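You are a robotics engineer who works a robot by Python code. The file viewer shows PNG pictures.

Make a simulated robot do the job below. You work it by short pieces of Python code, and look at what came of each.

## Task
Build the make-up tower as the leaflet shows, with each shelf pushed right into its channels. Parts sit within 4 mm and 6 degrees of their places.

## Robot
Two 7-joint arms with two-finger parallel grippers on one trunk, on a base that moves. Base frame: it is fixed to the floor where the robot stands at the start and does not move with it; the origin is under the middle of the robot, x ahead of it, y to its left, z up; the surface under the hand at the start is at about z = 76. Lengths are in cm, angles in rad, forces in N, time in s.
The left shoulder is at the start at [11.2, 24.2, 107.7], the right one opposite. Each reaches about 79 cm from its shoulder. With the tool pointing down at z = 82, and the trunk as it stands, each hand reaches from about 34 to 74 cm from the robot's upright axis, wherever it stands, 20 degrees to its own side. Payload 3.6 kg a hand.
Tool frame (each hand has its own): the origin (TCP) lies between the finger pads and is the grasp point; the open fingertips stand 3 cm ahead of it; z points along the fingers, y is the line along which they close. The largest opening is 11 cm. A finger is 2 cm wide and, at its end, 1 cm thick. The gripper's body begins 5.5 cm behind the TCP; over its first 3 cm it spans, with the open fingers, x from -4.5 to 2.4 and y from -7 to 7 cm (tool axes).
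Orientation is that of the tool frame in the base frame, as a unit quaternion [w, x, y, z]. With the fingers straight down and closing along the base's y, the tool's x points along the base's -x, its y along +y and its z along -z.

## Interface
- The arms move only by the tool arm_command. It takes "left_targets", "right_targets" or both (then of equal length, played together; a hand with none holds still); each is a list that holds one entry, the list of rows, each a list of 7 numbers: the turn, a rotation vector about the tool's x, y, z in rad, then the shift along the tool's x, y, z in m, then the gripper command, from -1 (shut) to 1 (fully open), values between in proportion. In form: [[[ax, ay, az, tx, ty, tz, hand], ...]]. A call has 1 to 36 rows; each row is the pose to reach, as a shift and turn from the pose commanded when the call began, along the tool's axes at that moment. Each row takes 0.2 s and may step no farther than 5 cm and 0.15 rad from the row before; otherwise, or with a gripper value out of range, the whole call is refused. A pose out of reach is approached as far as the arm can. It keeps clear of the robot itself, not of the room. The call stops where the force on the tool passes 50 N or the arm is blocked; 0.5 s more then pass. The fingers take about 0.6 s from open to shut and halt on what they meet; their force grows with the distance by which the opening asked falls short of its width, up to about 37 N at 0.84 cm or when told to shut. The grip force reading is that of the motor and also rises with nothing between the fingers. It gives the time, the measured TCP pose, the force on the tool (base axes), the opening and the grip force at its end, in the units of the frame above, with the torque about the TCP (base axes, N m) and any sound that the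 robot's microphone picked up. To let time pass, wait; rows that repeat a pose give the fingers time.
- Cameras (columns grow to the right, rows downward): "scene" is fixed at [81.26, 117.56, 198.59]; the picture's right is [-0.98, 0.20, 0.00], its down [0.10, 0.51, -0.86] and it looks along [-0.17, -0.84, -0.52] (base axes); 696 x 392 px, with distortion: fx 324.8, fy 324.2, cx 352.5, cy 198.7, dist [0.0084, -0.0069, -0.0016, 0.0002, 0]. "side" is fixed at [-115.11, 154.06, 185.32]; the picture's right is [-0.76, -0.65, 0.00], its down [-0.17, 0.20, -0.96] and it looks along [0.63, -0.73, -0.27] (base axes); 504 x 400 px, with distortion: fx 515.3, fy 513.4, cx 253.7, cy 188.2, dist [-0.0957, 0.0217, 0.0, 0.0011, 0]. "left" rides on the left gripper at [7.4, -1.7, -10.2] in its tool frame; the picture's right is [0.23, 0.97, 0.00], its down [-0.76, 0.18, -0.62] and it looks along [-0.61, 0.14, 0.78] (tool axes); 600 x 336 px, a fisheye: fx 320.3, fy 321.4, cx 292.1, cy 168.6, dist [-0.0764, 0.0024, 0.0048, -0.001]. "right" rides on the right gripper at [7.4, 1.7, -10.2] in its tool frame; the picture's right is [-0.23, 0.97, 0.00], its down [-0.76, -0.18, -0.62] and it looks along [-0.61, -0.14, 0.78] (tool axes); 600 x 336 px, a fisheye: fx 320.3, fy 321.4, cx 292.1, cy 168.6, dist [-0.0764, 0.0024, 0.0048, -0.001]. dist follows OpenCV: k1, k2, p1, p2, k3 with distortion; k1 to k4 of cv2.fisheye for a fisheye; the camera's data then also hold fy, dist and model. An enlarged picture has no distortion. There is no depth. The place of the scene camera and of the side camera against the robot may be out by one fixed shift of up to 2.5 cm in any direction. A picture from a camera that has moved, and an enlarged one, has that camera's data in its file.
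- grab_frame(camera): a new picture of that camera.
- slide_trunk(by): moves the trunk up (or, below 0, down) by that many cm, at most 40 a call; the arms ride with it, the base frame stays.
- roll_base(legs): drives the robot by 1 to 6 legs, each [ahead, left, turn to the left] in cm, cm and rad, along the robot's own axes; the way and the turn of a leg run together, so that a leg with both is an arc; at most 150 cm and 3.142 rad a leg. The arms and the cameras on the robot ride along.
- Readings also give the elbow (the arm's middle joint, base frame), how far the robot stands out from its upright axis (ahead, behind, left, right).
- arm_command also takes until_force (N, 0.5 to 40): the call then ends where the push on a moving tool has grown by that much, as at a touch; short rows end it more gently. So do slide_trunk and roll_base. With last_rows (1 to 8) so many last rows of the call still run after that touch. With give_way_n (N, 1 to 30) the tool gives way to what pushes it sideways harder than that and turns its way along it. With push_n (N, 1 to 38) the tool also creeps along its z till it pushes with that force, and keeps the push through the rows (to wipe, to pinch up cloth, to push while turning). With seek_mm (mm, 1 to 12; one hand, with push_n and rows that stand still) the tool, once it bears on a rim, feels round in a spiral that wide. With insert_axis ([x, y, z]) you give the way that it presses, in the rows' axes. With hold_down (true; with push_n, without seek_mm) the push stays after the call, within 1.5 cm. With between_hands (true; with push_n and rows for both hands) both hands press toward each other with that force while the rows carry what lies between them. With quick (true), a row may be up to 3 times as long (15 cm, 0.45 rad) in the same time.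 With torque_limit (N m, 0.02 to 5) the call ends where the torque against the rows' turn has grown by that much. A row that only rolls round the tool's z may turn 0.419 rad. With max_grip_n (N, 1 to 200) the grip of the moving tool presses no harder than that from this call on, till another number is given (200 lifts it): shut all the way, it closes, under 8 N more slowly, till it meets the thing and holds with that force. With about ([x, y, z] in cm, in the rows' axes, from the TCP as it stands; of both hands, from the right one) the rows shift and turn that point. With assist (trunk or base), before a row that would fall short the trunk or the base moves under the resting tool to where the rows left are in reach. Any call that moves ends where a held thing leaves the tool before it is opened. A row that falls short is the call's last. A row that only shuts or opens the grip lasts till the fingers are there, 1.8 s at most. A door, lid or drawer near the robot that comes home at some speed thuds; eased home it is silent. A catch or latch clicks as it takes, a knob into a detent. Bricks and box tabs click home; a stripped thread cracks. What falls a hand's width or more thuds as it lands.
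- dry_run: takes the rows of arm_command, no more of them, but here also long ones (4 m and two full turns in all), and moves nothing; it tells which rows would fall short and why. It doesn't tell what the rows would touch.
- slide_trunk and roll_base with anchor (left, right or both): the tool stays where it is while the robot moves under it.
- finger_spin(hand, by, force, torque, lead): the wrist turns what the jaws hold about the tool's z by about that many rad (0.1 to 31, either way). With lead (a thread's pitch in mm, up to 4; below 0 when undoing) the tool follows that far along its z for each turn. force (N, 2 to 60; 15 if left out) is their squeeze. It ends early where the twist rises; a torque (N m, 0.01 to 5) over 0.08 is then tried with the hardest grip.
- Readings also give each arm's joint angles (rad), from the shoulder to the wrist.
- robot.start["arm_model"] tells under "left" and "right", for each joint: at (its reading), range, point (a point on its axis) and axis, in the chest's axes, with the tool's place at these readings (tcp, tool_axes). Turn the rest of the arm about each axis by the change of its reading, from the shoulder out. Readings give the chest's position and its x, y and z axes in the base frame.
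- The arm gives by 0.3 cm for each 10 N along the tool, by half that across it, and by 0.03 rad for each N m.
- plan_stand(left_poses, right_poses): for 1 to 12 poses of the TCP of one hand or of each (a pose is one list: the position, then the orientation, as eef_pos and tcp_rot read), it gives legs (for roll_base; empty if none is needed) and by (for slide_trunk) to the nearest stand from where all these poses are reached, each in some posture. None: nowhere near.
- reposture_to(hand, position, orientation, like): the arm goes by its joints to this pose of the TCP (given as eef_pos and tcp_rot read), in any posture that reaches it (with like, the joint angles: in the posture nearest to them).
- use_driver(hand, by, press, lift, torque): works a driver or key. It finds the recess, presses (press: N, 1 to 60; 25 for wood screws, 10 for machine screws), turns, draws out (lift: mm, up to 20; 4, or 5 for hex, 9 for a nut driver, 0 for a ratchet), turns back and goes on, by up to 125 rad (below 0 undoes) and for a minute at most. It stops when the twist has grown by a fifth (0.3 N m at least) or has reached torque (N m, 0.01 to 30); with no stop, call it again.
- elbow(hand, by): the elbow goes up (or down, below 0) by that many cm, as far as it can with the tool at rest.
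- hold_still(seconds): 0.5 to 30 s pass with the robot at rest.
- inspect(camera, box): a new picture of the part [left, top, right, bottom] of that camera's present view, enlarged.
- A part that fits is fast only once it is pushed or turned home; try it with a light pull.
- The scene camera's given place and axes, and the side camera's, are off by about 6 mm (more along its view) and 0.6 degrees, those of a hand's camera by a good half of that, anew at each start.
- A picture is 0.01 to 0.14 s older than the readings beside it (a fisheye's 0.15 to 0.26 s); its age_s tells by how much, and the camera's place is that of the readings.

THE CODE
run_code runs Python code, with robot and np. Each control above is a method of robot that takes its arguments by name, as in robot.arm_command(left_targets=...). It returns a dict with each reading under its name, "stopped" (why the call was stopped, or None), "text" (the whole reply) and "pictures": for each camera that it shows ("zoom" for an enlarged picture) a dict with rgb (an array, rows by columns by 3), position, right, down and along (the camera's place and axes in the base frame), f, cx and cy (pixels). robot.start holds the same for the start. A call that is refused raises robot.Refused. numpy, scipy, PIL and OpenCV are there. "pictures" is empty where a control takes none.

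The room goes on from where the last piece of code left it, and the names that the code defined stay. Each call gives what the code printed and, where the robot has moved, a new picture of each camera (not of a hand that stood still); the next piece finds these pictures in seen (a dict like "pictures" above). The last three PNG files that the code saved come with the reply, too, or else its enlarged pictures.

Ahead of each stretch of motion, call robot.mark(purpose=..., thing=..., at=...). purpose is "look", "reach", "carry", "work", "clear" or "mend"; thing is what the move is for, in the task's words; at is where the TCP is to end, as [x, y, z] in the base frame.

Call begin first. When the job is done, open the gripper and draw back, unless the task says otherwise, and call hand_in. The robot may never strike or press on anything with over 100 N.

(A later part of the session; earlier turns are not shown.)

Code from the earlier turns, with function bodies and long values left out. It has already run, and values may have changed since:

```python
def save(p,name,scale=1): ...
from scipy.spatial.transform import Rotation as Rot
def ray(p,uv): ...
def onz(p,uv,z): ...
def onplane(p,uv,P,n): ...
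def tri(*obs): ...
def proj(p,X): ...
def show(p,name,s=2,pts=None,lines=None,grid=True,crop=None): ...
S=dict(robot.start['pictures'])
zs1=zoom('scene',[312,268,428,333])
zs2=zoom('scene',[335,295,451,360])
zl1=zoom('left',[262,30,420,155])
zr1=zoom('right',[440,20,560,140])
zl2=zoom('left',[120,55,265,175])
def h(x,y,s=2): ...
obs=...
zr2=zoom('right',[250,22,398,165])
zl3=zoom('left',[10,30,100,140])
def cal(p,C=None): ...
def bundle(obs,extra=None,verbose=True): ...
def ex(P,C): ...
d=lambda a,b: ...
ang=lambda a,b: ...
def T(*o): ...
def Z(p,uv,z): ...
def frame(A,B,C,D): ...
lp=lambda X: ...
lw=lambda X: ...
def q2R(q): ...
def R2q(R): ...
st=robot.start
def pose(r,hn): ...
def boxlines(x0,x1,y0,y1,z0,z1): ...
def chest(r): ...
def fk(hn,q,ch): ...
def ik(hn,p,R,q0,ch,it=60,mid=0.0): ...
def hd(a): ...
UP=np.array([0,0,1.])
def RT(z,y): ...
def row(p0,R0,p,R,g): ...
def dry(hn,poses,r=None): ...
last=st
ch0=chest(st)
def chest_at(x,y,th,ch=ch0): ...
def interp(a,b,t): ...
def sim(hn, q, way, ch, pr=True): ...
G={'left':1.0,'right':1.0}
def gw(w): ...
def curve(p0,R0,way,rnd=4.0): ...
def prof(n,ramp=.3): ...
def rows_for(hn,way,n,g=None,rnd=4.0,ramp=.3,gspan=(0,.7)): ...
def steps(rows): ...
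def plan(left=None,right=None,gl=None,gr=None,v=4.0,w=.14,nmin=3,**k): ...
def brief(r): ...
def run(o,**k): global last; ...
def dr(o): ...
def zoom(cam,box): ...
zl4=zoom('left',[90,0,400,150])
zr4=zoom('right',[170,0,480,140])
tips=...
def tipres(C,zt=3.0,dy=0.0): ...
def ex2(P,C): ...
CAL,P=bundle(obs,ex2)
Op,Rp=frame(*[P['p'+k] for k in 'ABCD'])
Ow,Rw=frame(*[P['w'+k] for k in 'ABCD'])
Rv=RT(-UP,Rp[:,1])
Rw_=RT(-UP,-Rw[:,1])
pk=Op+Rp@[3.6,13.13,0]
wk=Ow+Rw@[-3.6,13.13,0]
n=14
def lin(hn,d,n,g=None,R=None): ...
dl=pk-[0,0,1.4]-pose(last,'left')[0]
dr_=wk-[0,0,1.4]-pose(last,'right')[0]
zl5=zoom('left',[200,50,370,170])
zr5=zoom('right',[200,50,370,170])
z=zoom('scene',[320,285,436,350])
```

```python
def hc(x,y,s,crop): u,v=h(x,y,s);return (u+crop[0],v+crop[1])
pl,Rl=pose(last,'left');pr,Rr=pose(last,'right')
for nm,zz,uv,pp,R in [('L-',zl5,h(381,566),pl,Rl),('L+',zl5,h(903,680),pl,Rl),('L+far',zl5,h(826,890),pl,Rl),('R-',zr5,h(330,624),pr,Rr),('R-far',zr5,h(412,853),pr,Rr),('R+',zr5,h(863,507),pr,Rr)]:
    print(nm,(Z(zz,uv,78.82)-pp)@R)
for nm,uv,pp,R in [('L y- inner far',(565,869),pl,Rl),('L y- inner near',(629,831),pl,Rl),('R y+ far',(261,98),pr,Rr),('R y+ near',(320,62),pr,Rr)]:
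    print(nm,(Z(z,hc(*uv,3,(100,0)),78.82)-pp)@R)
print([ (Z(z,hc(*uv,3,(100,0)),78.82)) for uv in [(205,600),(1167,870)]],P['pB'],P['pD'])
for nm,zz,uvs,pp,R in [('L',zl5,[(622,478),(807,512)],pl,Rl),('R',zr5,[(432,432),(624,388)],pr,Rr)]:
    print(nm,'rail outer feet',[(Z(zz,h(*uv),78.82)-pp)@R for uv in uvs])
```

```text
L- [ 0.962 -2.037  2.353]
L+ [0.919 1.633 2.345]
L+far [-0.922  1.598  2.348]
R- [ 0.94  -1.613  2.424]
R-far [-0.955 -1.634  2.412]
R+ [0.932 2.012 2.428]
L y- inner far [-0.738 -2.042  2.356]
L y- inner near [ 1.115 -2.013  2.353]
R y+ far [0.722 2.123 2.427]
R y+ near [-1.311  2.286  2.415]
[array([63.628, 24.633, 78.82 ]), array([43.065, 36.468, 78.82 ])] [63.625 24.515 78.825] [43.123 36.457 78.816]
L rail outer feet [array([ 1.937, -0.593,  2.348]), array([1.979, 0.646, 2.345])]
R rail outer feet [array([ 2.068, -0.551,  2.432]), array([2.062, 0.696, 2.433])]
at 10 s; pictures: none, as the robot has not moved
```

```python
def tool_on(p,uv,zt):
    pp,R=pose(p['last'],p['cam']);return (onplane(cal(p),uv,pp+R[:,2]*zt,R[:,2])-pp)@R
for p,uv,sx,sy in tips: print(p['cam'],p['last'][p['cam']+'_gripper_width'],sx,sy,tool_on(p,uv,2.4))
for p in (zl1,zl4,zl5,zr1,zr4,zr5):
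    pp,R=pose(p['last'],p['cam']);print(p['cam'],(p['position']-pp)@R,p['along']@R,p['right']@R)
print(robot.start['pictures']['left']['position'],last['left_eef_pos'],type(last['left_eef_pos']))
```

```text
left 3.52 1 -1 [ 0.943 -1.965  2.4  ]
left 3.52 1 1 [0.908 1.679 2.4  ]
left 3.52 -1 1 [-0.93  1.67  2.4 ]
left 11.0 1 -1 [ 0.981 -5.52   2.4  ]
left 11.0 -1 -1 [-0.956 -5.533  2.4  ]
left 11.0 1 1 [0.931 5.595 2.4  ]
left 11.0 -1 1 [-0.974  5.617  2.4  ]
right 3.49 1 -1 [ 0.812 -1.893  2.4  ]
right 3.49 -1 -1 [-1.219 -1.954  2.4  ]
right 3.49 1 1 [0.786 1.785 2.4  ]
right 10.98 1 -1 [ 1.077 -5.775  2.4  ]
right 10.98 -1 -1 [-0.694 -5.773  2.4  ]
right 10.98 1 1 [1.108 5.459 2.4  ]
left [  7.454  -1.595 -10.275] [-0.607  0.142  0.782] [ 0.228  0.974 -0.001]
left [  7.363  -1.776 -10.097] [-0.608  0.143  0.781] [ 0.228  0.974 -0.002]
left [  7.418  -1.83  -10.287] [-0.607  0.142  0.782] [ 0.226  0.974 -0.001]
right [  7.39    1.51  -10.237] [-0.607 -0.143  0.782] [-0.228  0.974  0.002]
right [  7.168   1.596 -10.304] [-0.605 -0.142  0.783] [-0.229  0.973  0.   ]
right [  7.264   1.838 -10.085] [-0.608 -0.144  0.781] [-0.23   0.973  0.   ]
[ 36.41  18.75 119.45] [55.35, 35.26, 81.17] <class 'list'>
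at 10 s; pictures: none, as the robot has not moved
```

```python
def camR(sg):
    rt=np.array([sg*0.2276,0.9738,0]);rt/=np.linalg.norm(rt);al=np.array([-0.6072,sg*0.1419,0.7818]);al-=rt*(al@rt);al/=np.linalg.norm(al)
    return np.stack([rt,np.cross(al,rt),al],1)
CT={'left':(np.array([7.4,-1.73,-10.2]),camR(1)),'right':(np.array([7.4,1.73,-10.2]),camR(-1))}
def ppose(p):
    Rc=np.stack([p['right'],p['down'],p['along']],1).astype(float);U,_,Vt=np.linalg.svd(Rc);Rc=U@Vt
    t,Rt=CT[p['cam']];R=Rc@Rt.T;return np.array(p['position'])-R@t,R
_pose=pose
def pose(r,hn):
    k='_true_'+hn
    if k not in r:
        if r is last:
            p=robot.grab_frame(camera=hn)['pictures'][hn];p['cam']=hn;r[k]=ppose(p)
        else: return _pose(r,hn)
    return r[k][0].copy(),r[k][1].copy()
for hn in('left','right'): print(pose(last,hn)[0],_pose(last,hn)[0],Rot.from_matrix(pose(last,hn)[1].T@_pose(last,hn)[1]).as_rotvec())
robot.mark(purpose='reach',thing='pink panel and white panel, by their channel rails',at=list(map(float,pose(last,'left')[0])))
L=[[0,0,0,0,.0023*min(1,(i+1)/2),0,g] for i,g in enumerate([-.55,-.7,-.85,-1,-1])]
R_=[[0,0,0,0,-.0013*min(1,(i+1)/2),0,g] for i,g in enumerate([-.55,-.7,-.85,-1,-1])]
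r=run({'left_targets':[L],'right_targets':[R_]})
zl6=zoom('left',[200,50,370,170]); show(cal(zl6),'a.png',s=1.5,pts=[P[k] for k in P])
zr6=zoom('right',[200,50,370,170]); show(cal(zr6),'b.png',s=1.5,pts=[P[k] for k in P])
```

```text
[55.374 35.161 81.259] [55.35 35.26 81.17] [ 0.001 -0.    -0.001]
[57.501 10.686 81.133] [57.6  10.82 81.24] [-0.001  0.001 -0.002]
t 11.2 stopped None
left [55.34, 35.59, 81.23] [0.001, -0.198, 0.98, 0.0] F [-0.6, -0.7, 0.6] T [0.06, 0.03, 0.03] w 1.2 gf 35.6 q [1.922, 0.988, -1.93, 1.604, 2.058, -1.527, 1.445] elb [30.89, 48.67, 108.42]
right [57.44, 10.92, 81.3] [0.0, 0.98, 0.197, 0.002] F [0.3, -0.3, 0.1] T [0.09, -0.01, 0.02] w 1.2 gf 35.1 q [1.656, -0.311, -1.529, 0.693, -2.323, 1.812, 0.044] elb [39.52, -12.06, 102.5]
left_mean force: [-0.22, 0.28, -0.19] | right_mean force: [0.02, 0.02, 0.0] | left joints allow a turn about the tool's z of: [4.538, -1.745] | right joints allow a turn about the tool's z of: [3.142, -3.142] | robot x, y, heading: [0.13, -0.38, 0.001] | chest position: [9.4, 0.03, 108.09]
at 11 s; pictures: scene, right, left, side, a.png, b.png
```

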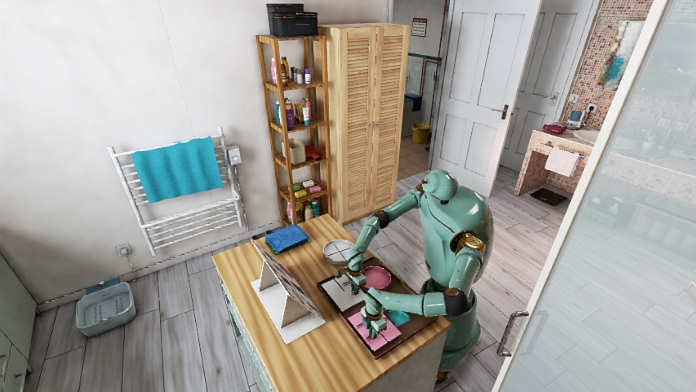

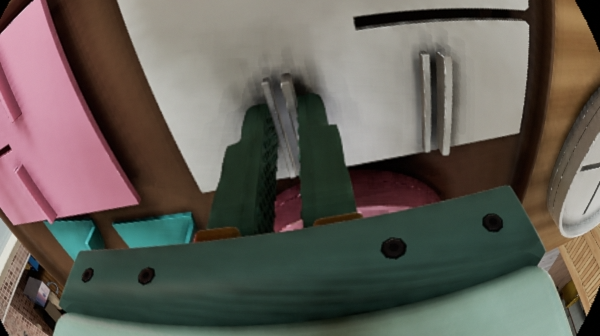

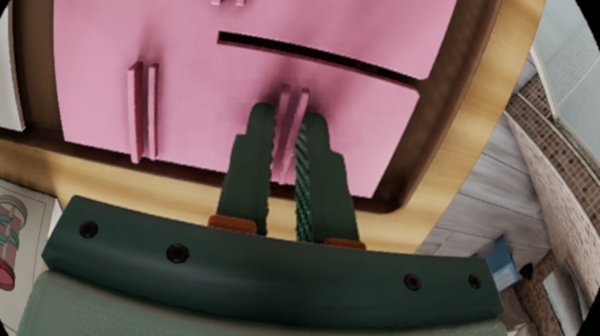

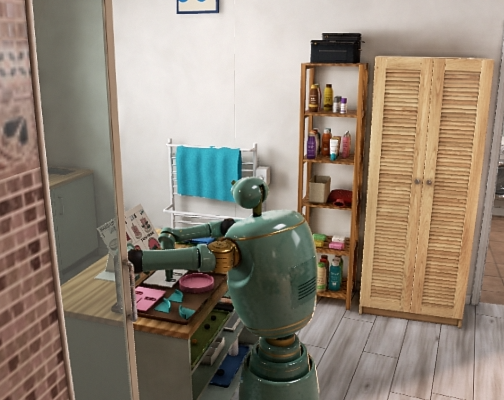

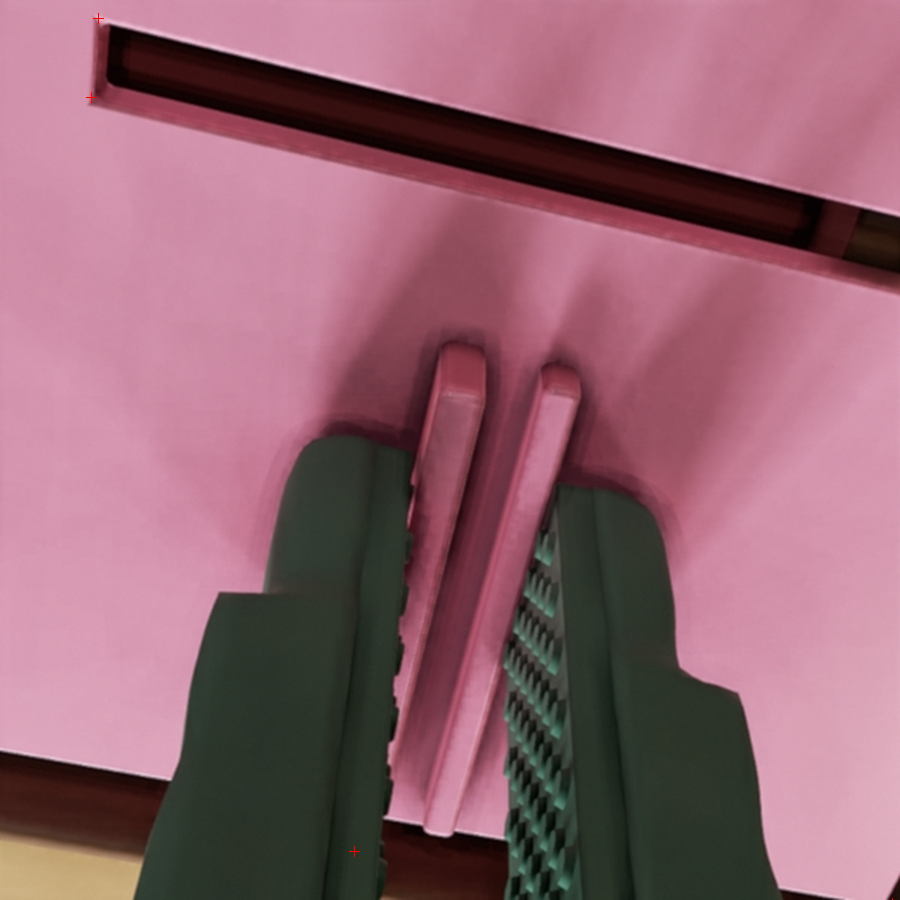

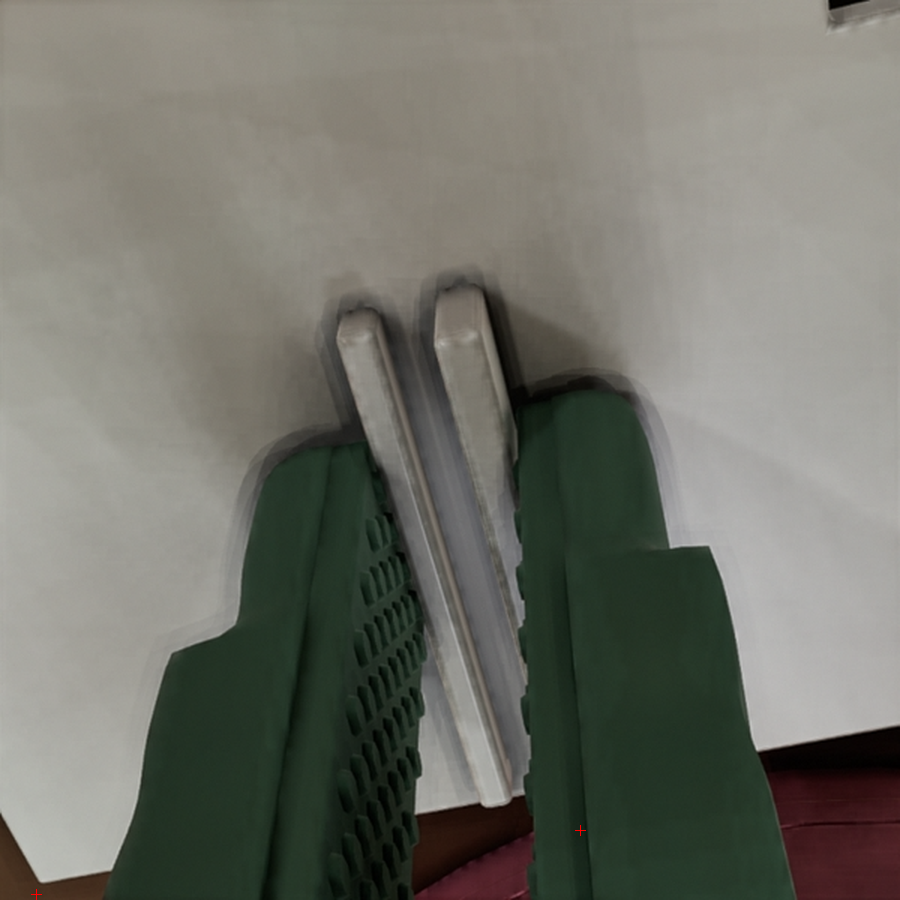

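```python
pl,Rl=pose(last,'left');pr,Rr=pose(last,'right')
HP=(Rl.T@(Op-pl),Rl.T@Rp);HW=(Rr.T@(Ow-pr),Rr.T@Rw);print(HP,HW)
TW=np.array([59.72,-20.79,77.2]);Xp=hd(16.5);Yp=hd(106.5)
ql=last['left_joint angles'];qr=last['right_joint angles']
for a,b,th in [(60,6,16.5),(64,6,16.5),(62,12,16.5),(62,8,28),(64,2,16.5)]:
    c=TW-a*Xp-b*Yp;chB=chest_at(c[0],c[1],th);print('==',a,b,th,c)
    sh=chB[0]+chB[1]@[1.93,24.17,0]
    print([round(np.linalg.norm(np.array(w)-sh)) for w in[(42.8,16,100),(40,25.4,100),(32.3,27.6,100),TW+7.7*hd(241.5)+[0,0,29],TW+7.7*hd(241.5)+[0,0,38]]])
    Rpl=RT(Xp,UP);pp=TW-2.6*Xp-3.6*Yp+13.15*UP
    sim('left',ql,[('lift',pl+[0,0,20],Rl,None),('step',pl+[0,-35,20],Rl,chB),('over',pp+[0,0,8],Rpl,None),('place',pp,Rpl,None),('back',pp-3*Xp+3*UP,Rpl,None)],ch0)
    Rpl=RT(Yp,-UP);pp=TW-2.6*Yp-3.6*Xp+13.15*UP
    sim('right',qr,[('lift',pr+[-2,-10,20],Rr,None),('step',pr+[0,-60,25],Rr,chB),('over',pp+[0,0,22],Rpl,None),('place',pp,Rpl,None)],ch0)
```

```text
(array([  3.631, -13.25 ,   2.571]), array([[-1.   ,  0.   , -0.   ],
       [ 0.   ,  1.   ,  0.001],
       [ 0.   ,  0.001, -1.   ]])) (array([ 3.768, 13.181,  2.369]), array([[ 1.   , -0.002,  0.004],
       [-0.002, -1.   , -0.001],
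       [ 0.004,  0.001, -1.   ]]))
== 60 6 16.5 [  3.895 -43.584  77.2  ]
[49, 54, 52, 49, 50]
lift         [ 2.36  0.95 -1.93  1.54  2.55 -2.04  1.63] err 0.000 marg 0.31 elb [ 29.  48. 117.] wr [ 55.  35. 120.]
step         [ 2.21  0.65 -1.81  1.24  2.54 -2.05  1.37] err 0.000 marg 0.31 elb [ 27.   6. 117.] wr [ 55.   0. 120.]
over         [ 2.17  0.09 -2.21  2.06  1.   -2.21  1.49] err 0.000 marg 0.35 elb [ 36.  -8. 116.] wr [ 40. -30.  98.]
place        [ 1.92  0.08 -2.26  1.94  0.85 -2.29  1.53] err 0.000 marg 0.30 elb [ 38.  -8. 109.] wr [ 40. -30.  90.]
back         [ 1.9   0.14 -2.14  2.08  0.95 -2.48  1.53] err 0.000 marg 0.31 elb [ 37.  -6. 108.] wr [ 37. -31.  93.]
lift         [ 2.04  0.09 -1.46  1.24 -2.19  2.19  0.01] err 0.000 marg 0.12 elb [ 42. -24. 114.] wr [ 55.   1. 120.]
step         [ 2.16  0.76 -1.44  1.78 -2.15  2.37  0.09] err 0.000 marg 0.49 elb [ 49. -75. 116.] wr [ 57. -49. 125.]
over         [ 1.28  0.2  -0.51  1.59 -1.7   1.25  0.58] err 0.000 marg 0.52 elb [ 49. -60.  94.] wr [ 62. -43. 112.]
place        [ 0.89  0.21 -0.57  1.43 -1.59  1.24  0.  ] err 0.000 marg 0.60 elb [ 42. -62.  84.] wr [ 62. -43.  90.]
== 64 6 16.5 [  0.06 -44.72  77.2 ]
[52, 57, 55, 53, 53]
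lift         [ 2.36  0.95 -1.93  1.54  2.55 -2.04  1.63] err 0.000 marg 0.31 elb [ 29.  48. 117.] wr [ 55.  35. 120.]
step         [ 2.15  0.51 -1.78  0.95  2.54 -2.09  1.25] err 0.000 marg 0.31 elb [ 27.   2. 116.] wr [ 55.   0. 120.]
over         [ 2.14  0.13 -2.2   1.92  0.84 -2.01  1.32] err 0.000 marg 0.36 elb [ 33.  -8. 115.] wr [ 40. -30.  98.]
place        [ 1.92  0.1  -2.25  1.81  0.7  -2.07  1.37] err 0.000 marg 0.31 elb [ 34.  -9. 108.] wr [ 40. -30.  90.]
back         [ 1.93  0.15 -2.16  1.96  0.79 -2.22  1.37] err 0.000 marg 0.32 elb [ 33.  -7. 109.] wr [ 37. -31.  93.]
lift         [ 2.04  0.09 -1.46  1.24 -2.19  2.19  0.01] err 0.000 marg 0.12 elb [ 42. -24. 114.] wr [ 55.   1. 120.]
step         [ 2.17  0.68 -1.49  1.6  -2.17  2.34 -0.01] err 0.000 marg 0.52 elb [ 46. -74. 116.] wr [ 57. -49. 125.]
over         [ 1.36  0.16 -0.52  1.37 -1.65  1.31  0.42] err 0.000 marg 0.55 elb [ 46. -60.  96.] wr [ 62. -43. 112.]
place        [ 1.01  0.15 -0.56  1.2  -1.56  1.32 -0.12] err 0.000 marg 0.55 elb [ 41. -61.  87.] wr [ 62. -43.  90.]
== 62 12 16.5 [  3.681 -49.905  77.2  ]
[54, 59, 57, 49, 49]
lift         [ 2.36  0.95 -1.93  1.54  2.55 -2.04  1.63] err 0.000 marg 0.31 elb [ 29.  48. 117.] wr [ 55.  35. 120.]
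step         [ 2.18  0.67 -1.79  1.05  2.53 -2.1   1.2 ] err 0.000 marg 0.31 elb [ 27.  -0. 116.] wr [ 55.   0. 120.]
over         [ 2.11  0.35 -2.19  2.12  0.73 -2.07  1.29] err 0.000 marg 0.37 elb [ 33.  -7. 114.] wr [ 40. -30.  98.]
place        [ 1.89  0.31 -2.25  2.    0.58 -2.12  1.36] err 0.000 marg 0.32 elb [ 35.  -8. 108.] wr [ 40. -30.  90.]
back         [ 1.89  0.37 -2.16  2.15  0.66 -2.27  1.33] err 0.000 marg 0.32 elb [ 34.  -6. 108.] wr [ 37. -31.  93.]
lift         [ 2.04  0.09 -1.46  1.24 -2.19  2.19  0.01] err 0.000 marg 0.12 elb [ 42. -24. 114.] wr [ 55.   1. 120.]
step         [ 2.13  0.56 -1.42  1.65 -2.16  2.35  0.16] err 0.000 marg 0.51 elb [ 51. -76. 116.] wr [ 57. -49. 125.]
over         [ 1.32  0.   -0.49  1.4  -1.84  1.28  0.51] err 0.000 marg 0.40 elb [ 48. -60.  95.] wr [ 62. -43. 112.]
place        [ 0.96  0.01 -0.54  1.23 -1.71  1.25 -0.04] err 0.000 marg 0.40 elb [ 42. -63.  85.] wr [ 62. -43.  90.]
== 62 8 28 [  2.545 -46.07   77.2  ]
[55, 60, 57, 56, 56]
lift         [ 2.36  0.95 -1.93  1.54  2.55 -2.04  1.63] err 0.000 marg 0.31 elb [ 29.  48. 117.] wr [ 55.  35. 120.]
step         [ 2.09  0.15 -1.7   0.6   2.53 -2.14  1.1 ] err 0.000 marg 0.31 elb [ 27.  -4. 115.] wr [ 55.   0. 120.]
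over         [ 2.16 -0.08 -2.19  1.82  0.78 -1.85  1.27] err 0.000 marg 0.32 elb [ 30. -10. 116.] wr [ 40. -30.  98.]
place        [ 1.91 -0.09 -2.23  1.7   0.61 -1.91  1.29] err 0.000 marg 0.31 elb [ 31. -10. 108.] wr [ 40. -30.  90.]
back         [ 1.92 -0.03 -2.13  1.86  0.68 -2.06  1.26] err 0.000 marg 0.31 elb [ 30.  -8. 109.] wr [ 37. -31.  93.]
lift         [ 2.04  0.09 -1.46  1.24 -2.19  2.19  0.01] err 0.000 marg 0.12 elb [ 42. -24. 114.] wr [ 55.   1. 120.]
step         [ 2.2   1.   -1.46  1.89 -2.18  2.44  0.11] err 0.000 marg 0.42 elb [ 51. -76. 115.] wr [ 57. -49. 125.]
over         [ 1.27  0.53 -0.55  1.72 -1.51  1.05  0.68] err 0.000 marg 0.47 elb [ 52. -63.  95.] wr [ 62. -43. 112.]
place        [ 0.83  0.47 -0.55  1.57 -1.39  1.05  0.06] err 0.000 marg 0.78 elb [ 45. -65.  85.] wr [ 62. -43.  90.]
== 64 2 16.5 [ -1.076 -40.885  77.2  ]
[51, 55, 52, 55, 55]
lift         [ 2.36  0.95 -1.93  1.54  2.55 -2.04  1.63] err 0.000 marg 0.31 elb [ 29.  48. 117.] wr [ 55.  35. 120.]
step         [ 2.15  0.44 -1.77  0.96  2.55 -2.08  1.32] err 0.000 marg 0.31 elb [ 27.   4. 116.] wr [ 55.   0. 120.]
over         [ 2.16 -0.01 -2.21  1.82  0.93 -2.    1.34] err 0.000 marg 0.36 elb [ 32.  -9. 116.] wr [ 40. -30.  98.]
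place        [ 1.92 -0.04 -2.25  1.7   0.79 -2.06  1.39] err 0.000 marg 0.31 elb [ 34.  -9. 109.] wr [ 40. -30.  90.]
back         [ 1.94  0.02 -2.15  1.85  0.88 -2.22  1.39] err 0.000 marg 0.32 elb [ 33.  -7. 109.] wr [ 37. -31.  93.]
lift         [ 2.04  0.09 -1.46  1.24 -2.19  2.19  0.01] err 0.000 marg 0.12 elb [ 42. -24. 114.] wr [ 55.   1. 120.]
step         [ 2.19  0.77 -1.53  1.6  -2.17  2.35 -0.11] err 0.000 marg 0.51 elb [ 44. -73. 116.] wr [ 57. -49. 125.]
over         [ 1.36  0.28 -0.55  1.4  -1.53  1.31  0.39] err 0.000 marg 0.54 elb [ 46. -60.  96.] wr [ 62. -43. 112.]
place        [ 1.01  0.26 -0.59  1.23 -1.46  1.34 -0.15] err 0.000 marg 0.66 elb [ 40. -61.  87.] wr [ 62. -43.  90.]
at 11 s; pictures: none, as the robot has not moved
```

```python
robot.mark(purpose='carry',thing='pink panel and white panel',at=list(map(float,pl+[0,0,7])))
r=run(plan(left=[(pl+[0,0,7],Rl)],right=[(pr+[-.5,-1.5,7],Rr)],v=1.5))
W_,H_,TH=14.3,18.9,0.42
def panel_lines(slot_top):
    s=[[-.28,H_,0],[-.28,9.45,0],[.28,9.45,0],[.28,H_,0]] if slot_top else [[-.28,0,0],[-.28,9.45,0],[.28,9.45,0],[.28,0,0]]
    return [np.array([[-W_/2,0,0],[W_/2,0,0],[W_/2,H_,0],[-W_/2,H_,0],[-W_/2,0,0]]),np.array(s)]
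def inhand(hn,Hh,lines):
    p,R=pose(last,hn);return [(l@Hh[1].T+Hh[0])@R.T+p for l in lines]
z=zoom('left',[20,0,440,220]);show(cal(z),'a.png',lines=inhand('left',HP,panel_lines(1)))
z=zoom('right',[130,0,550,220]);show(cal(z),'b.png',lines=inhand('right',HW,panel_lines(0)))
```

```text
t 13.1 stopped None
left [55.25, 35.52, 88.33] [0.001, -0.198, 0.98, 0.001] F [0.4, 0.3, -1.9] T [0.05, -0.06, -0.02] w 1.2 gf 35.8 q [2.068, 1.011, -1.908, 1.634, 2.21, -1.716, 1.518] elb [29.57, 49.06, 111.26]
right [56.97, 9.42, 88.03] [-0.001, 0.981, 0.195, 0.0] F [0.4, 0.5, -1.3] T [0.02, 0.09, 0.0] w 1.2 gf 35.5 q [1.794, -0.208, -1.513, 0.888, -2.276, 1.944, 0.066] elb [41.09, -14.69, 106.91]
left joints allow a turn about the tool's z of: [4.712, -1.745] | right joints allow a turn about the tool's z of: [3.142, -3.142] | robot x, y, heading: [0.13, -0.38, 0.001] | chest position: [9.28, 0.01, 108.14]
at 13 s; pictures: scene, right, left, side, a.png, b.png
```

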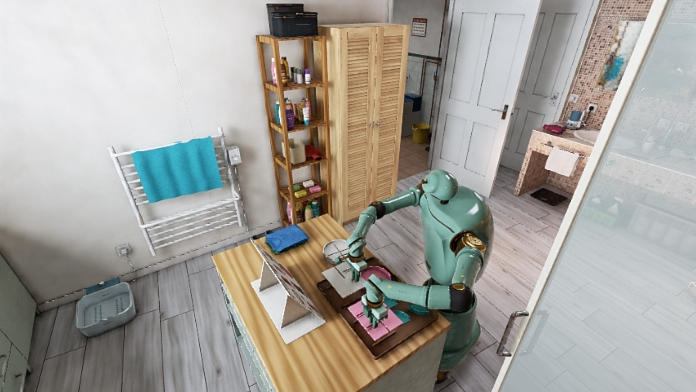

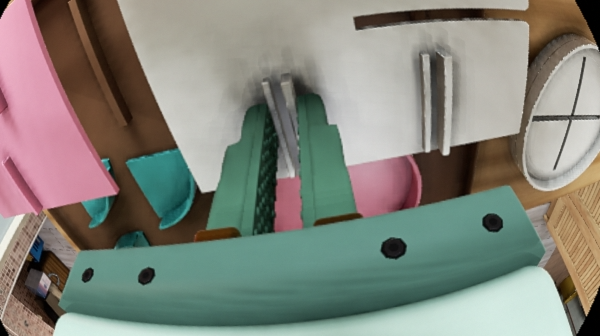

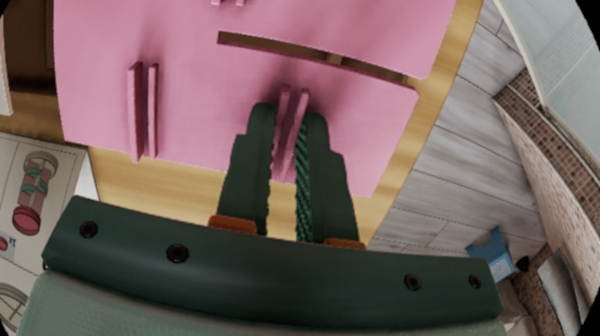

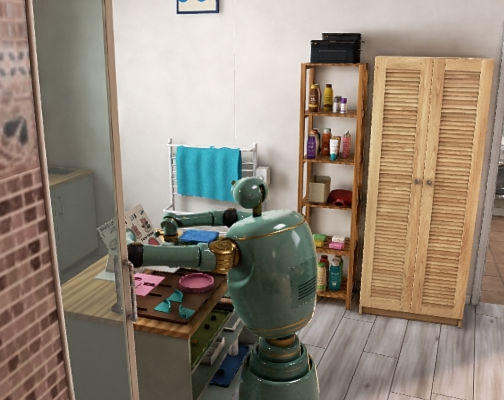

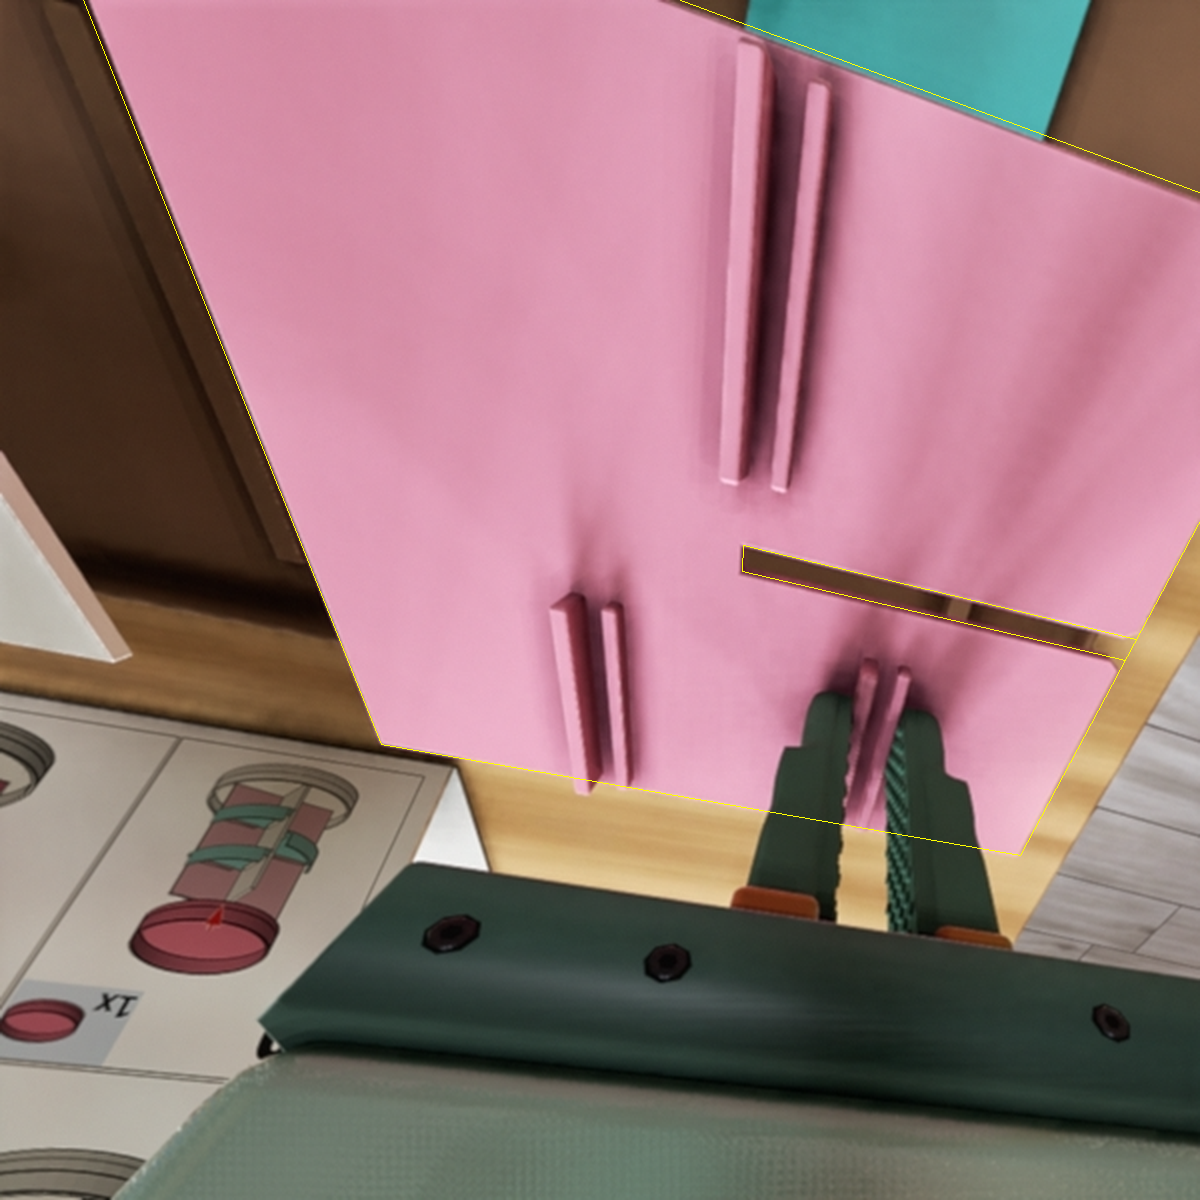

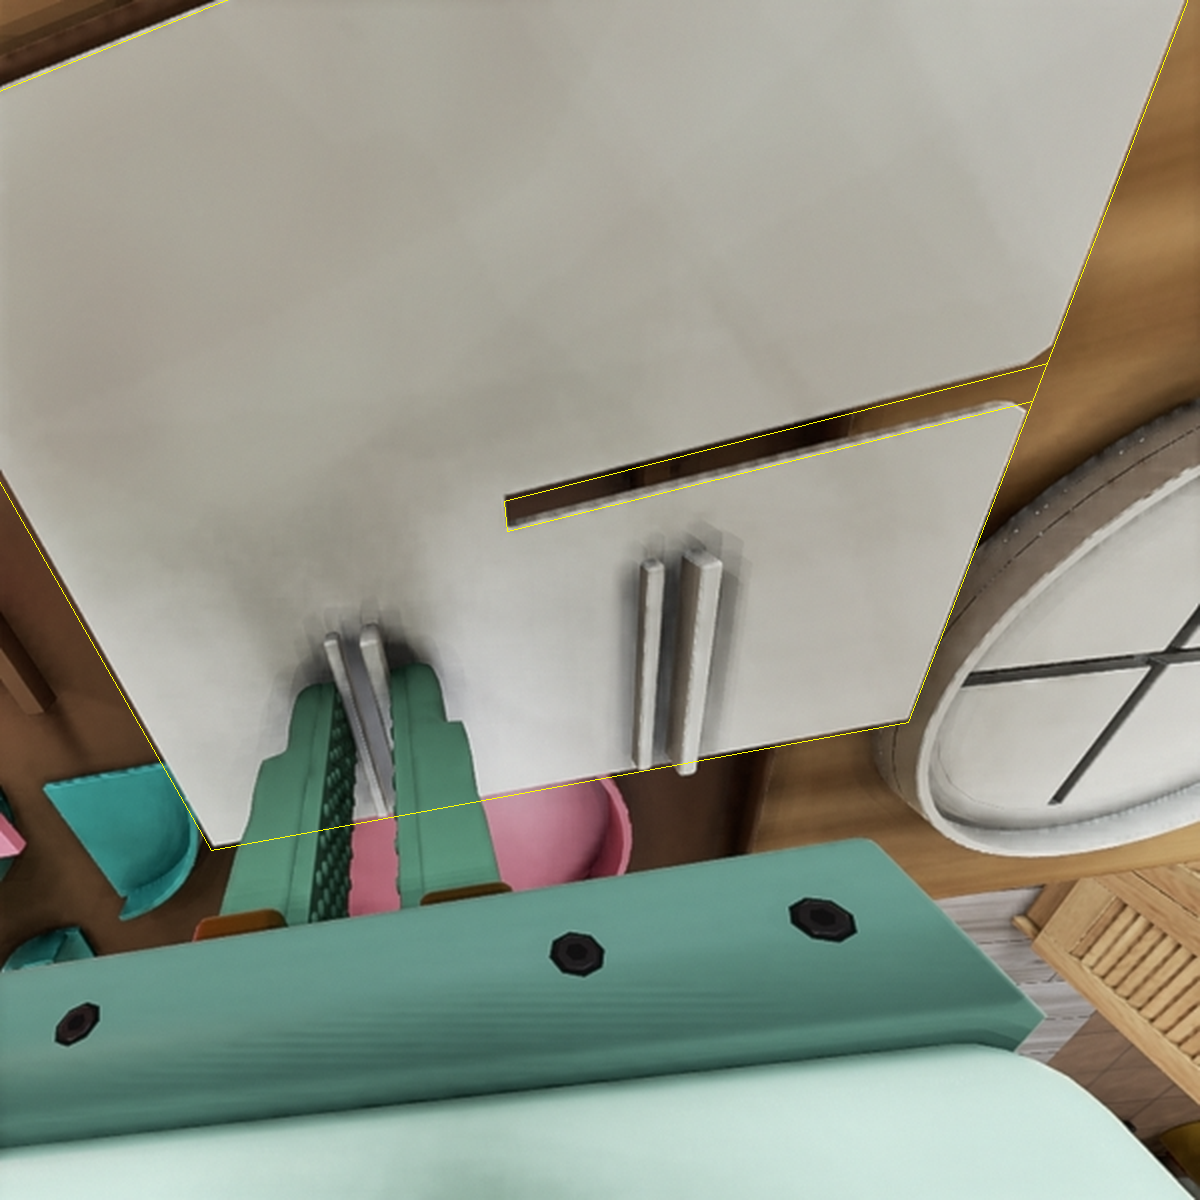

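```python
from scipy.spatial import cKDTree
def boxpts(x0,x1,y0,y1,z0,z1,s=.5):
    ax=[np.linspace(a,b,max(2,int(abs(b-a)/s)+1)) for a,b in((x0,x1),(y0,y1),(z0,z1))]
    X=np.stack(np.meshgrid(*ax,indexing='ij'),-1);m=np.zeros(X.shape[:3],bool)
    m[[0,-1]]=1;m[:,[0,-1]]=1;m[:,:,[0,-1]]=1;return X[m]
def cylpts(r,z0,z1,s=.6,c=(0,0)):
    a=np.linspace(0,2*np.pi,int(6.3*r/s),endpoint=False);return np.array([[c[0]+r*np.cos(t),c[1]+r*np.sin(t),z] for t in a for z in np.linspace(z0,z1,max(2,int(abs(z1-z0)/s)))])
def handparts(hn,w,s=.5):
    sg=-1 if hn=='left' else 1;w=w/2
    return {'fin':np.vstack([boxpts(-.95,.95,k*w,k*(w+1.05),0,2.5,s) for k in(1,-1)]+[boxpts(-.95,.95,k*w,k*(w+1.5),-5,0,s) for k in(1,-1)]+[boxpts(-1.3,1.3,k*w,k*(w+1.6),-6,-4.8,s) for k in(1,-1)]),
     'house':boxpts(-2.35,2.35,-5.7,5.7,-11,-5.9,s),'box':boxpts(-4.5,-2.3,-2,2,-11,-6.8,s),
     'cam':boxpts(6,10,sg*1.7-1.7,sg*1.7+1.7,-13.5,-9,s),'wrist':np.vstack([cylpts(3.8,-16,-11),cylpts(5.2,-24,-15)])}
def handpts(hn,w,s=.5): return np.vstack(list(handparts(hn,w,s).values()))
PANEL=boxpts(-W_/2,W_/2,0,H_,-TH,0)
def rowpose(hn,rw):
    p0,R0=pose(last,hn);return p0+R0@np.array(rw[3:6])*100,R0@Rot.from_rotvec(rw[:3]).as_matrix()
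cl=np.vstack([handpts('left',1.2),PANEL@HP[1].T+HP[0]]);cr=np.vstack([handpts('right',1.2),PANEL@HW[1].T+HW[0]])
def clear2(o,cl,cr):
    out=[]
    n=len(list(o.values())[0][0])
    for i in range(n):
        a=rowpose('left',o['left_targets'][0][i]) if 'left_targets' in o else pose(last,'left')
        b=rowpose('right',o['right_targets'][0][i]) if 'right_targets' in o else pose(last,'right')
        A=cl@a[1].T+a[0];B=cr@b[1].T+b[0]
        out.append([cKDTree(A).query(B)[0].min(),A[:,2].min(),B[:,2].min(),(A@hd(22.8)).max(),(B@hd(22.8)).max()])
    return np.array(out).round(1)
pl,Rl=pose(last,'left');pr,Rr=pose(last,'right')
RL1=RT(hd(0),UP);RR1=RT(hd(90),-UP)
wl=[(pl+[0,-3,9],interp((pl,Rl),(pl,RL1),.15)[1]),(np.array([60.4,1.4,103]),RL1)]
wr=[(pr+[0,-10,9],interp((pr,Rr),(pr,RR1),.2)[1]),(np.array([59.3,-16,110]),RR1)]
o=plan(left=wl,right=wr,v=3,w=.12,rnd=6)
print(clear2(o,cl,cr).T);dr(o)
```

```text
[[ 6.   6.1  6.4  6.7  7.1  7.4  7.7  7.9  8.3  9.2 10.3 11.5 10.4  9.6  9.4  9.1  9.2  9.8 10.8 11.4 11.6 11.5 11.2 11.  10.7 10.5 10.4]
 [85.4 85.8 86.3 87.1 87.8 88.4 88.6 88.3 87.5 86.7 85.9 85.3 84.9 84.5 84.4 84.3 84.5 84.8 85.4 86.  86.8 87.5 88.2 88.8 89.2 89.6 89.7]
 [85.3 85.6 85.9 86.3 86.8 87.4 88.1 88.8 89.3 89.7 89.9 90.  90.  90.2 90.4 90.8 91.2 91.8 92.4 93.2 93.9 94.7 95.3 95.9 96.3 96.6 96.8]
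 [69.7 69.3 68.7 68.5 68.6 68.7 68.7 68.7 68.6 68.4 68.1 67.7 67.3 66.7 66.1 65.4 64.5 63.7 62.8 63.1 63.2 63.3 63.3 63.3 63.2 63.2 63.2]
 [66.9 66.8 66.5 66.3 65.9 65.5 65.  64.4 64.  63.6 63.3 63.1 62.9 62.6 62.4 62.1 61.9 61.6 61.2 60.9 60.6 60.3 60.1 59.9 59.8 59.7 59.6]]
27 rows: every row is in reach
at 13 s; pictures: scene, side
```

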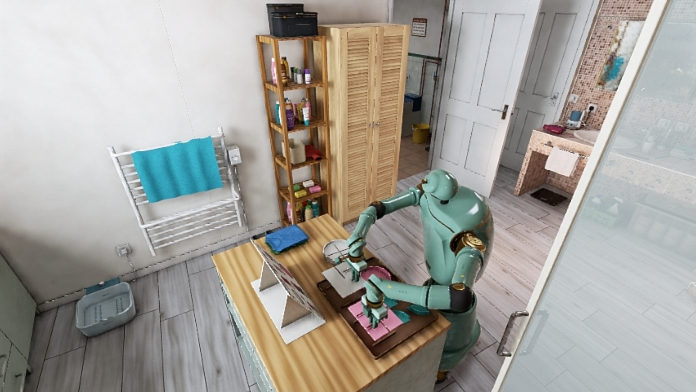

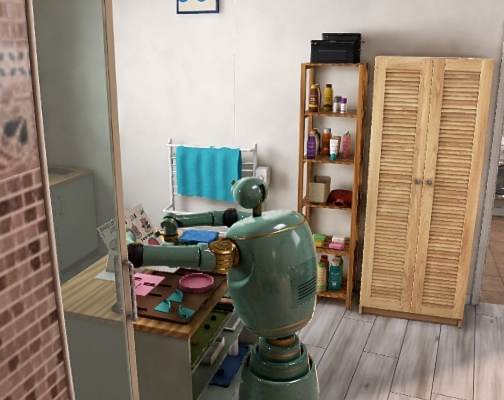

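```python
robot.mark(purpose='carry',thing='pink panel and white panel',at=[60.4,1.4,103])
r=run(o)
if r['stopped'] is None:
    robot.mark(purpose='carry',thing='pink panel to the base',at=list(map(float,(TW-2.6*Xp-3.6*Yp)*[1,1,0]+[0,0,103])))
    last=robot.roll_base(legs=[[-5.64,-42.9,0.288]]);brief(last)
```

```text
t 19.0 stopped None
left [60.49, 1.41, 103.08] [0.502, 0.501, 0.498, 0.499] F [0.6, -1.2, -1.5] T [-0.05, 0.05, 0.0] w 1.2 gf 35.9 q [2.271, 0.122, -2.142, 1.979, 0.955, -1.997, 1.276] elb [40.4, 25.6, 118.8]
right [59.44, -16.16, 110.09] [0.709, -0.705, 0.0, 0.001] F [0.0, 0.4, -0.7] T [-0.06, 0.08, 0.03] w 1.2 gf 35.7 q [1.244, 0.545, -0.351, 1.419, -1.443, 1.623, 0.176] elb [35.36, -39.47, 94.61]
left joints allow a turn about the tool's z of: [4.538, -3.665] | right joints allow a turn about the tool's z of: [2.793, -3.142] | robot x, y, heading: [0.13, -0.38, 0.001] | chest position: [9.56, -0.08, 107.89]
t 22.0 stopped None
left [58.01, -23.66, 103.07] [0.423, 0.42, 0.568, 0.568] F [0.0, 0.4, -2.1] T [-0.07, 0.04, -0.01] w 1.2 gf 35.7 q [2.271, 0.122, -2.142, 1.979, 0.955, -1.997, 1.276] elb [31.93, -6.23, 119.03]
right [62.22, -40.48, 110.13] [0.7, -0.698, -0.105, 0.106] F [-1.1, 0.4, -2.1] T [-0.07, 0.05, 0.0] w 1.2 gf 36.0 q [1.248, 0.543, -0.353, 1.414, -1.443, 1.623, 0.175] elb [46.2, -69.82, 94.54]
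robot x, y, heading: [0.99, -42.65, 0.296] | chest position: [9.8, -39.76, 107.86]
at 22 s; pictures: scene, right, left, side
```

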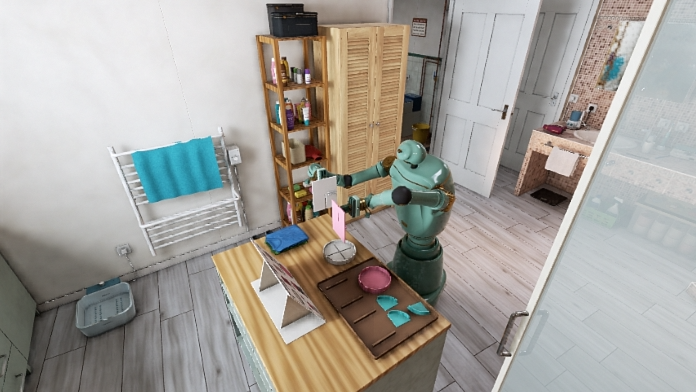

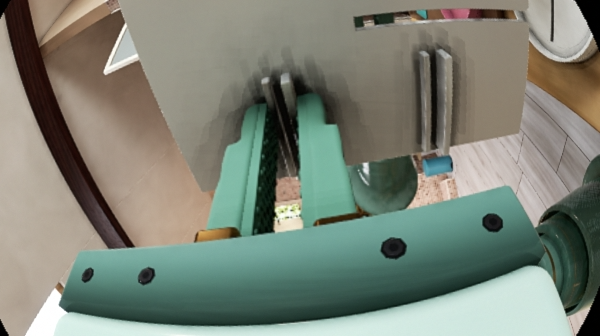

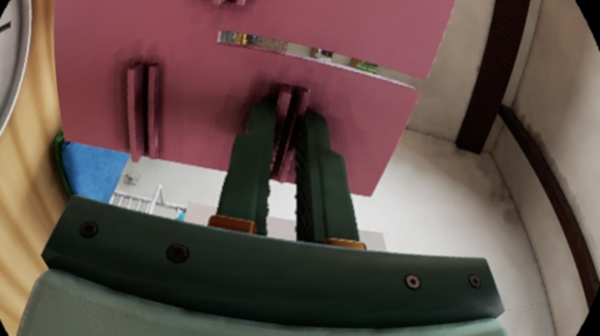

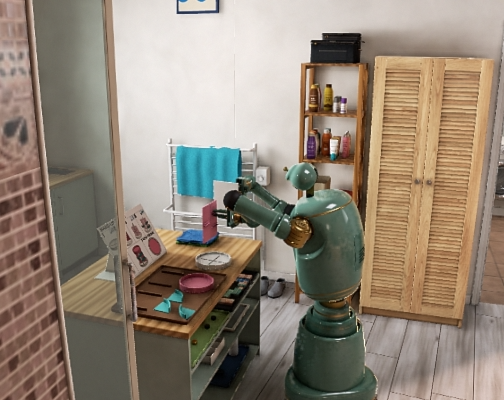

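```python
def base_lines(c=None,a=16.5,z=77.97):
    c=TW if c is None else c;X=hd(a);Y=hd(a+90);o=np.array([c[0],c[1],z])
    return [np.array([o+s*7.25*A+t*.27*B for s,t in[(-1,-1),(1,-1),(1,1),(-1,1),(-1,-1)]]) for A,B in((X,Y),(Y,X))]
z=zoom('left',[0,0,110,150]);show(cal(z),'a.png',lines=base_lines()+inhand('left',HP,panel_lines(1)));zl7=z
z=zoom('right',[490,0,600,120]);show(cal(z),'b.png',lines=base_lines()+inhand('right',HW,panel_lines(0)));zr7=z
z=zoom('scene',[285,170,401,270]);show(cal(z),'c.png',lines=base_lines()+inhand('left',HP,panel_lines(1))+inhand('right',HW,panel_lines(0)))
```

```text
at 22 s; pictures: a.png, b.png, c.png
```

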